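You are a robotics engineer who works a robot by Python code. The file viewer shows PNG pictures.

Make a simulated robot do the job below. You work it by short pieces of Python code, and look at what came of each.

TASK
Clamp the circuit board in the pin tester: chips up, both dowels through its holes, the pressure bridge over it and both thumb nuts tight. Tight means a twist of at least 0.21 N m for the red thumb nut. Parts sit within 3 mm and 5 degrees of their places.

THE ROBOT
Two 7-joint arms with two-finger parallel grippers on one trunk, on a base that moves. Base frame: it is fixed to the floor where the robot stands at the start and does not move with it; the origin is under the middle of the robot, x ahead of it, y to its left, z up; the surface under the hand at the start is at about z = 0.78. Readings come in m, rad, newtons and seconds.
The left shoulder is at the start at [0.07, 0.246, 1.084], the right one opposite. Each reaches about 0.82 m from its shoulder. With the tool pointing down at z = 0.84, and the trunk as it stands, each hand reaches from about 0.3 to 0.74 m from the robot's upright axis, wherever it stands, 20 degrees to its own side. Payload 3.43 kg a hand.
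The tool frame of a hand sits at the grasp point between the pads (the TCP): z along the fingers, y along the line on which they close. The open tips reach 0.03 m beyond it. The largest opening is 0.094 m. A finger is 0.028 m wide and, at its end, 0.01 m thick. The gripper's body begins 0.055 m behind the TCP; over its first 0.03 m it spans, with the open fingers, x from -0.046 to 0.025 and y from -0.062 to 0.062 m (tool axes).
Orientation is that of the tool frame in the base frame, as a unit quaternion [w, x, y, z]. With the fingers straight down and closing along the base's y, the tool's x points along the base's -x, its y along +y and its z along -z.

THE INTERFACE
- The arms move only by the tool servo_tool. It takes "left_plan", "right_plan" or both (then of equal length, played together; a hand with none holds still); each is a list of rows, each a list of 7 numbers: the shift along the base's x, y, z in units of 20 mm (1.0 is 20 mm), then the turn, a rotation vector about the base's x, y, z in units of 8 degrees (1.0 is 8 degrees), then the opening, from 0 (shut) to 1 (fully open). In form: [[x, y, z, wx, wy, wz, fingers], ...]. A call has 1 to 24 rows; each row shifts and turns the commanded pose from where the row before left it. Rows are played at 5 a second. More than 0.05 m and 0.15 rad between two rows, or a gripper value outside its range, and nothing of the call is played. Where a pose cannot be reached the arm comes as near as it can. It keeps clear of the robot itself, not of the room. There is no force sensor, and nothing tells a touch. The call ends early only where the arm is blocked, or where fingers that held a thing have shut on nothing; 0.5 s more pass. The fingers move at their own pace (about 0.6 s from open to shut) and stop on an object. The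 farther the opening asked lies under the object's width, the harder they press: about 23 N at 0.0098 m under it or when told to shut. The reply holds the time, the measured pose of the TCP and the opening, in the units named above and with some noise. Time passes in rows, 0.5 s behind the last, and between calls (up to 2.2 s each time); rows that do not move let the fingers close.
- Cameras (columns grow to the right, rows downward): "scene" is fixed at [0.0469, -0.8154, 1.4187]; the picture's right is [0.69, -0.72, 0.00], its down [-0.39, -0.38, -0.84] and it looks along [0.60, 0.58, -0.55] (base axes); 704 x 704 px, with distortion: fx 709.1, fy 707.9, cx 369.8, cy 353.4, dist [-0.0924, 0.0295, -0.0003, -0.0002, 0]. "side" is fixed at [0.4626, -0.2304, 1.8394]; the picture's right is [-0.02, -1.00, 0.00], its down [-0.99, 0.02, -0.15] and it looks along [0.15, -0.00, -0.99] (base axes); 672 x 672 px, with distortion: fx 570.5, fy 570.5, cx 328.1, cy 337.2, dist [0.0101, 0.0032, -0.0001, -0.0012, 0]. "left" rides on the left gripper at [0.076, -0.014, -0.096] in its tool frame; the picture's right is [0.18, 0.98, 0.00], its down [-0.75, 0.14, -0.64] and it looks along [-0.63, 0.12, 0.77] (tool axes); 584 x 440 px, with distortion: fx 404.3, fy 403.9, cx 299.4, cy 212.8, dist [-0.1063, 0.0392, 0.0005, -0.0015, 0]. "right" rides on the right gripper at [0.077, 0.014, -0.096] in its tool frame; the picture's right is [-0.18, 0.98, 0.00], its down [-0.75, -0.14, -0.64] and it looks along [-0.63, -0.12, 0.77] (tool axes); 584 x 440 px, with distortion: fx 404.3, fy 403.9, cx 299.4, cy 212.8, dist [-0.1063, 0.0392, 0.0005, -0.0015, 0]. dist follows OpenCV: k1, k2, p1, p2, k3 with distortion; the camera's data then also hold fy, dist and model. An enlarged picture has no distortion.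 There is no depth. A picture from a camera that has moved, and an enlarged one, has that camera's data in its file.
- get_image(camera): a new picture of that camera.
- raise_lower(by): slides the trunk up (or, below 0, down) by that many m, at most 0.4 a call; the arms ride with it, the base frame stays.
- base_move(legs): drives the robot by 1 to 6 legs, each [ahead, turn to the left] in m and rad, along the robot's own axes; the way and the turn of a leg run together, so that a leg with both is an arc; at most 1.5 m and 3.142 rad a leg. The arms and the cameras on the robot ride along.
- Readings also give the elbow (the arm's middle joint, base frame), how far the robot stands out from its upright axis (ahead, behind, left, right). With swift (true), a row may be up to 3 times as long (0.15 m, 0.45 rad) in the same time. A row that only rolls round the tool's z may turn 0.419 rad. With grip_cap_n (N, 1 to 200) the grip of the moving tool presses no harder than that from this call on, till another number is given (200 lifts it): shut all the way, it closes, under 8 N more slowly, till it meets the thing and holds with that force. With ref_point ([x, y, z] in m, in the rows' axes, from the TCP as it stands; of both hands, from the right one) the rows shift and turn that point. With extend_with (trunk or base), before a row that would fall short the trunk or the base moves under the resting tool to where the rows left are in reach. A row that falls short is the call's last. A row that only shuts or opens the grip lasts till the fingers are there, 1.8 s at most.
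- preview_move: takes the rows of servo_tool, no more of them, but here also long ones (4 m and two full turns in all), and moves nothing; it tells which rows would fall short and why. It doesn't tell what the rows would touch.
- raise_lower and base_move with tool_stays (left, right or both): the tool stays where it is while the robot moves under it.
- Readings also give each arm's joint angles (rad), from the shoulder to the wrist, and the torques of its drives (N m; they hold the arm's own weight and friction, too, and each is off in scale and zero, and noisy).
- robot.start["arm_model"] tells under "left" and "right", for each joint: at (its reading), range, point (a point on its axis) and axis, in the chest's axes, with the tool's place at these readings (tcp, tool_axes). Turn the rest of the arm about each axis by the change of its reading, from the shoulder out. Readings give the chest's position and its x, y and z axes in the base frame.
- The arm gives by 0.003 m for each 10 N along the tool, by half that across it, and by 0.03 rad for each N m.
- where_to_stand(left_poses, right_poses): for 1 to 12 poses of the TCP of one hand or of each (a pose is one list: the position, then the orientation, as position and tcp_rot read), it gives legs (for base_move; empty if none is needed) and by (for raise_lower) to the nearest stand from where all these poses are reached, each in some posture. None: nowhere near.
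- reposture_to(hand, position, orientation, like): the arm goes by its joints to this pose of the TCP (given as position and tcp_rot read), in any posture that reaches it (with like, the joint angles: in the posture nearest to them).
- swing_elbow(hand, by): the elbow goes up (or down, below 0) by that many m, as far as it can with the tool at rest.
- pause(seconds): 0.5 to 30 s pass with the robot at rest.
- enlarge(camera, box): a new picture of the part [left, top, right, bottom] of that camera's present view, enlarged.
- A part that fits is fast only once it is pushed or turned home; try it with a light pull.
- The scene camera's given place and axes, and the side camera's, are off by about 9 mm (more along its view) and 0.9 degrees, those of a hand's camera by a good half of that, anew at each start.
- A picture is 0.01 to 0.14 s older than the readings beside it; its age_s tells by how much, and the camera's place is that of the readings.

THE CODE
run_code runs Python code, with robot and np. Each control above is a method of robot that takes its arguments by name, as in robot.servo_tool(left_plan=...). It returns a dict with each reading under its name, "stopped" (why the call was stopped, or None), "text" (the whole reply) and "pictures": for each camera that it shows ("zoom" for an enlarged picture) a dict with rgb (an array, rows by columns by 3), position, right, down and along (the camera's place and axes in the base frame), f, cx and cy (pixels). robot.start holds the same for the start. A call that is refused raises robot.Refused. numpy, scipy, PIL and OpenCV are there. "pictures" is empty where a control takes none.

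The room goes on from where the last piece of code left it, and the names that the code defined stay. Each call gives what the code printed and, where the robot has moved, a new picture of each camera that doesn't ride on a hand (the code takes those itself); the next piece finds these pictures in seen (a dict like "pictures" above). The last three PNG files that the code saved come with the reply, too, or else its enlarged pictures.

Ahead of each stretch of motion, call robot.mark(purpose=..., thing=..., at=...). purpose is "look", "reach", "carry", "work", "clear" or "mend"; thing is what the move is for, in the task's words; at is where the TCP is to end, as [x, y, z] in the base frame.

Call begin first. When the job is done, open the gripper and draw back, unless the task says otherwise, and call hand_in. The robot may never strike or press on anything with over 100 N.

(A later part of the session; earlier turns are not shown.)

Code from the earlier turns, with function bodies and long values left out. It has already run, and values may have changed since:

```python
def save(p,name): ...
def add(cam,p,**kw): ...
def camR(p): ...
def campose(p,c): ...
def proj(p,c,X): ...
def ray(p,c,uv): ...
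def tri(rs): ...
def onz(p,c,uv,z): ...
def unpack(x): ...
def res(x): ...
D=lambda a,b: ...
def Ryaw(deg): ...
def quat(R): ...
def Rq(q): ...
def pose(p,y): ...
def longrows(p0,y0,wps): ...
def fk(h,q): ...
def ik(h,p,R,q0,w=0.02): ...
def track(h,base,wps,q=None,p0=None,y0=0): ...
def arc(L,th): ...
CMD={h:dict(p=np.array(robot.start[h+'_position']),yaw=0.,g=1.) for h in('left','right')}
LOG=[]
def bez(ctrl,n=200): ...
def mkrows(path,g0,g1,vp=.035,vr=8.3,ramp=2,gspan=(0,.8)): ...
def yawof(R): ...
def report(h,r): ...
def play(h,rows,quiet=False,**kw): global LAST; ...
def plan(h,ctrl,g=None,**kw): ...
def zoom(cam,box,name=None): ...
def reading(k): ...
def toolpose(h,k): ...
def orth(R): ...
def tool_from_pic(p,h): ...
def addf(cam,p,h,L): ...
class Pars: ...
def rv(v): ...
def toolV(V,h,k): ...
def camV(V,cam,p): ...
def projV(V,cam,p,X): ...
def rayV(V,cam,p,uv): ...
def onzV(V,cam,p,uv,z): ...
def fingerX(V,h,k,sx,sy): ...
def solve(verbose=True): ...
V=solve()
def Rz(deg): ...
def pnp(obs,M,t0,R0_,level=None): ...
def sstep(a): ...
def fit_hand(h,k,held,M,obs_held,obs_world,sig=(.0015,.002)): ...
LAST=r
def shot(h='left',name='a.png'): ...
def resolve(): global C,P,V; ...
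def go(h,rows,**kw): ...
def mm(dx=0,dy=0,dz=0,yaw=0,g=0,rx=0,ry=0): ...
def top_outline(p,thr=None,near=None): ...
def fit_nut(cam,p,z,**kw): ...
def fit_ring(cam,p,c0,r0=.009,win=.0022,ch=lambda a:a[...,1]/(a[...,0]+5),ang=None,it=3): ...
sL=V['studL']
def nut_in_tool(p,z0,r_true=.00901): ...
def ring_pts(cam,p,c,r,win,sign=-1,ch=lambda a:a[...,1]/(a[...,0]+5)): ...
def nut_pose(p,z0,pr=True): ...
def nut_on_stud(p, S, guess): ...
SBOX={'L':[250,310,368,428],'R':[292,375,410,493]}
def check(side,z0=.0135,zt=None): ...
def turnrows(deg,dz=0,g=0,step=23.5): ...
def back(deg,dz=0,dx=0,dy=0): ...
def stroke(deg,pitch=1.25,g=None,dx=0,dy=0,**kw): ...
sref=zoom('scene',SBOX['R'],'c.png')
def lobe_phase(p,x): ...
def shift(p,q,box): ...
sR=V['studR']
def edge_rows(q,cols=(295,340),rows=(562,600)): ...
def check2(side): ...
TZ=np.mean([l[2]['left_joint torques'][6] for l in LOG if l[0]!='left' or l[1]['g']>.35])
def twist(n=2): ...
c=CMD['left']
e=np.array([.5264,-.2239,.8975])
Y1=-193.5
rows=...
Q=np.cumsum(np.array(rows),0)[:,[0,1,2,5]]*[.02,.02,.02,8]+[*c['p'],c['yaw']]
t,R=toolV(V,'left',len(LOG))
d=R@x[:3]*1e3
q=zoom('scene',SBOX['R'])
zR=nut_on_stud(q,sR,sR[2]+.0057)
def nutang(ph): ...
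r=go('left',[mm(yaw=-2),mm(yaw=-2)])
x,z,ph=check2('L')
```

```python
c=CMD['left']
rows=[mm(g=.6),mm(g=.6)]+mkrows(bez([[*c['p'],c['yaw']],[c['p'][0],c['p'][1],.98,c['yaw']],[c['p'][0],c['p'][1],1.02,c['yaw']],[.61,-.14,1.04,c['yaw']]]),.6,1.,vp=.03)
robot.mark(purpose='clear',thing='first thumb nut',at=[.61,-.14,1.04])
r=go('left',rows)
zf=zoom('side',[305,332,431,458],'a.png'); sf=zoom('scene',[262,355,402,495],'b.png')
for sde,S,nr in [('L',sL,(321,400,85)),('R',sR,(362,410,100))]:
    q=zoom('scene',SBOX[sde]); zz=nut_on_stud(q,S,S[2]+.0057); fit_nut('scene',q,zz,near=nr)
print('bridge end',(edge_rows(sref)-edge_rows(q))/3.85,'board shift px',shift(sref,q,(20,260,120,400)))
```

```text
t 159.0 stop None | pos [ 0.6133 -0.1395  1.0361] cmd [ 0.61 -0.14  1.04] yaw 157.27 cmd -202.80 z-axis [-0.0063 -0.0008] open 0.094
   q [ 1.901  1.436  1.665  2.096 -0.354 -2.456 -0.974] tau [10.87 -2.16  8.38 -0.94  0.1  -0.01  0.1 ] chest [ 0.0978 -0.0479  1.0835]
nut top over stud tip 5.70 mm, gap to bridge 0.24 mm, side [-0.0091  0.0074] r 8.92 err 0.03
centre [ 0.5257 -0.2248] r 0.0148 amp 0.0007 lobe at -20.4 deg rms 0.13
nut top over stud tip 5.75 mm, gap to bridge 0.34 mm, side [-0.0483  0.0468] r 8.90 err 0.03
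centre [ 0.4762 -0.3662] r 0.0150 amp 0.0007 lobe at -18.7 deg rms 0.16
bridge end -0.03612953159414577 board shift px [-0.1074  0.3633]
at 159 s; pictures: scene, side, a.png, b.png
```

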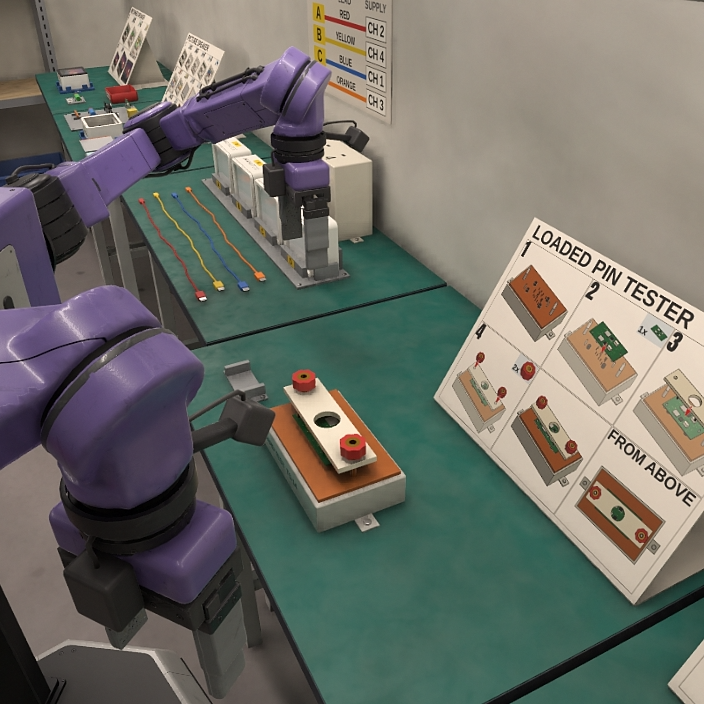

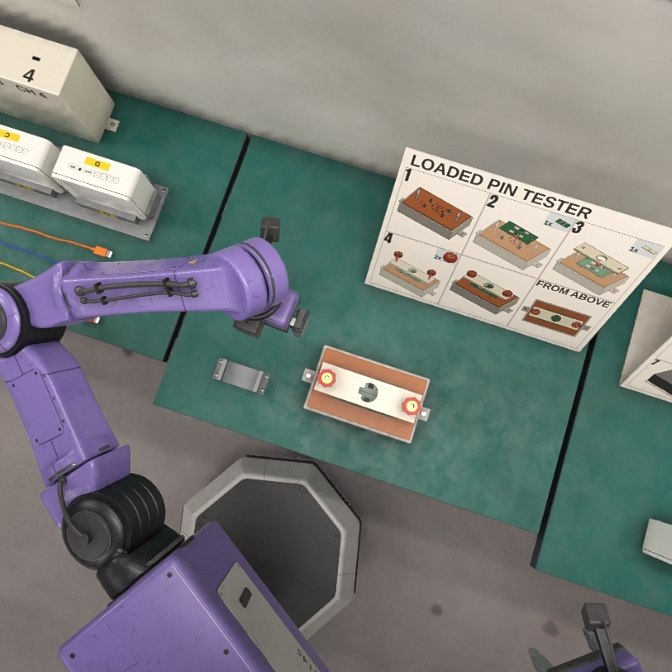

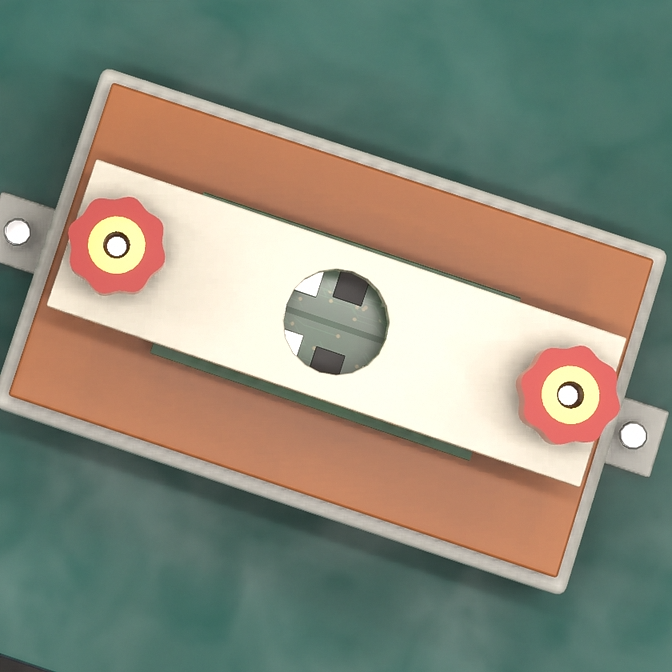

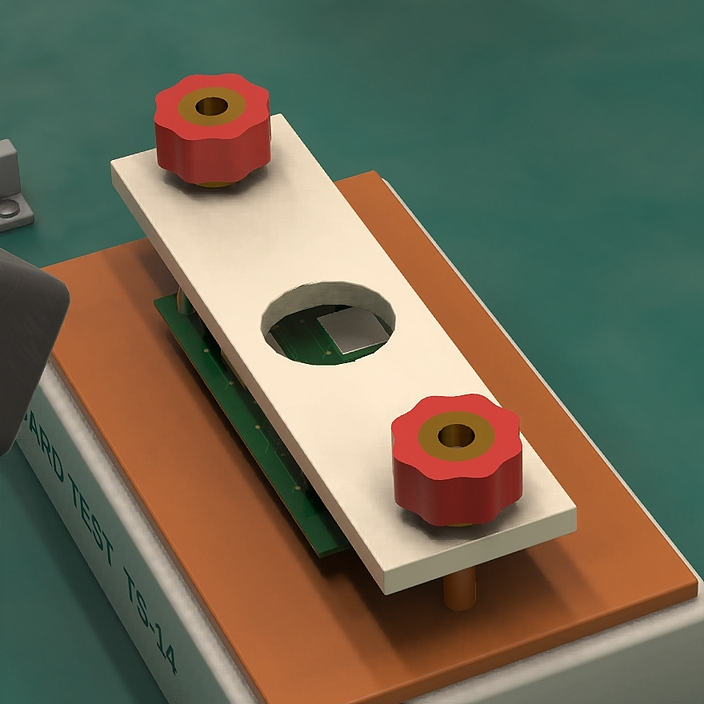

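Request:
hand_in()

```text
Handed in.
```

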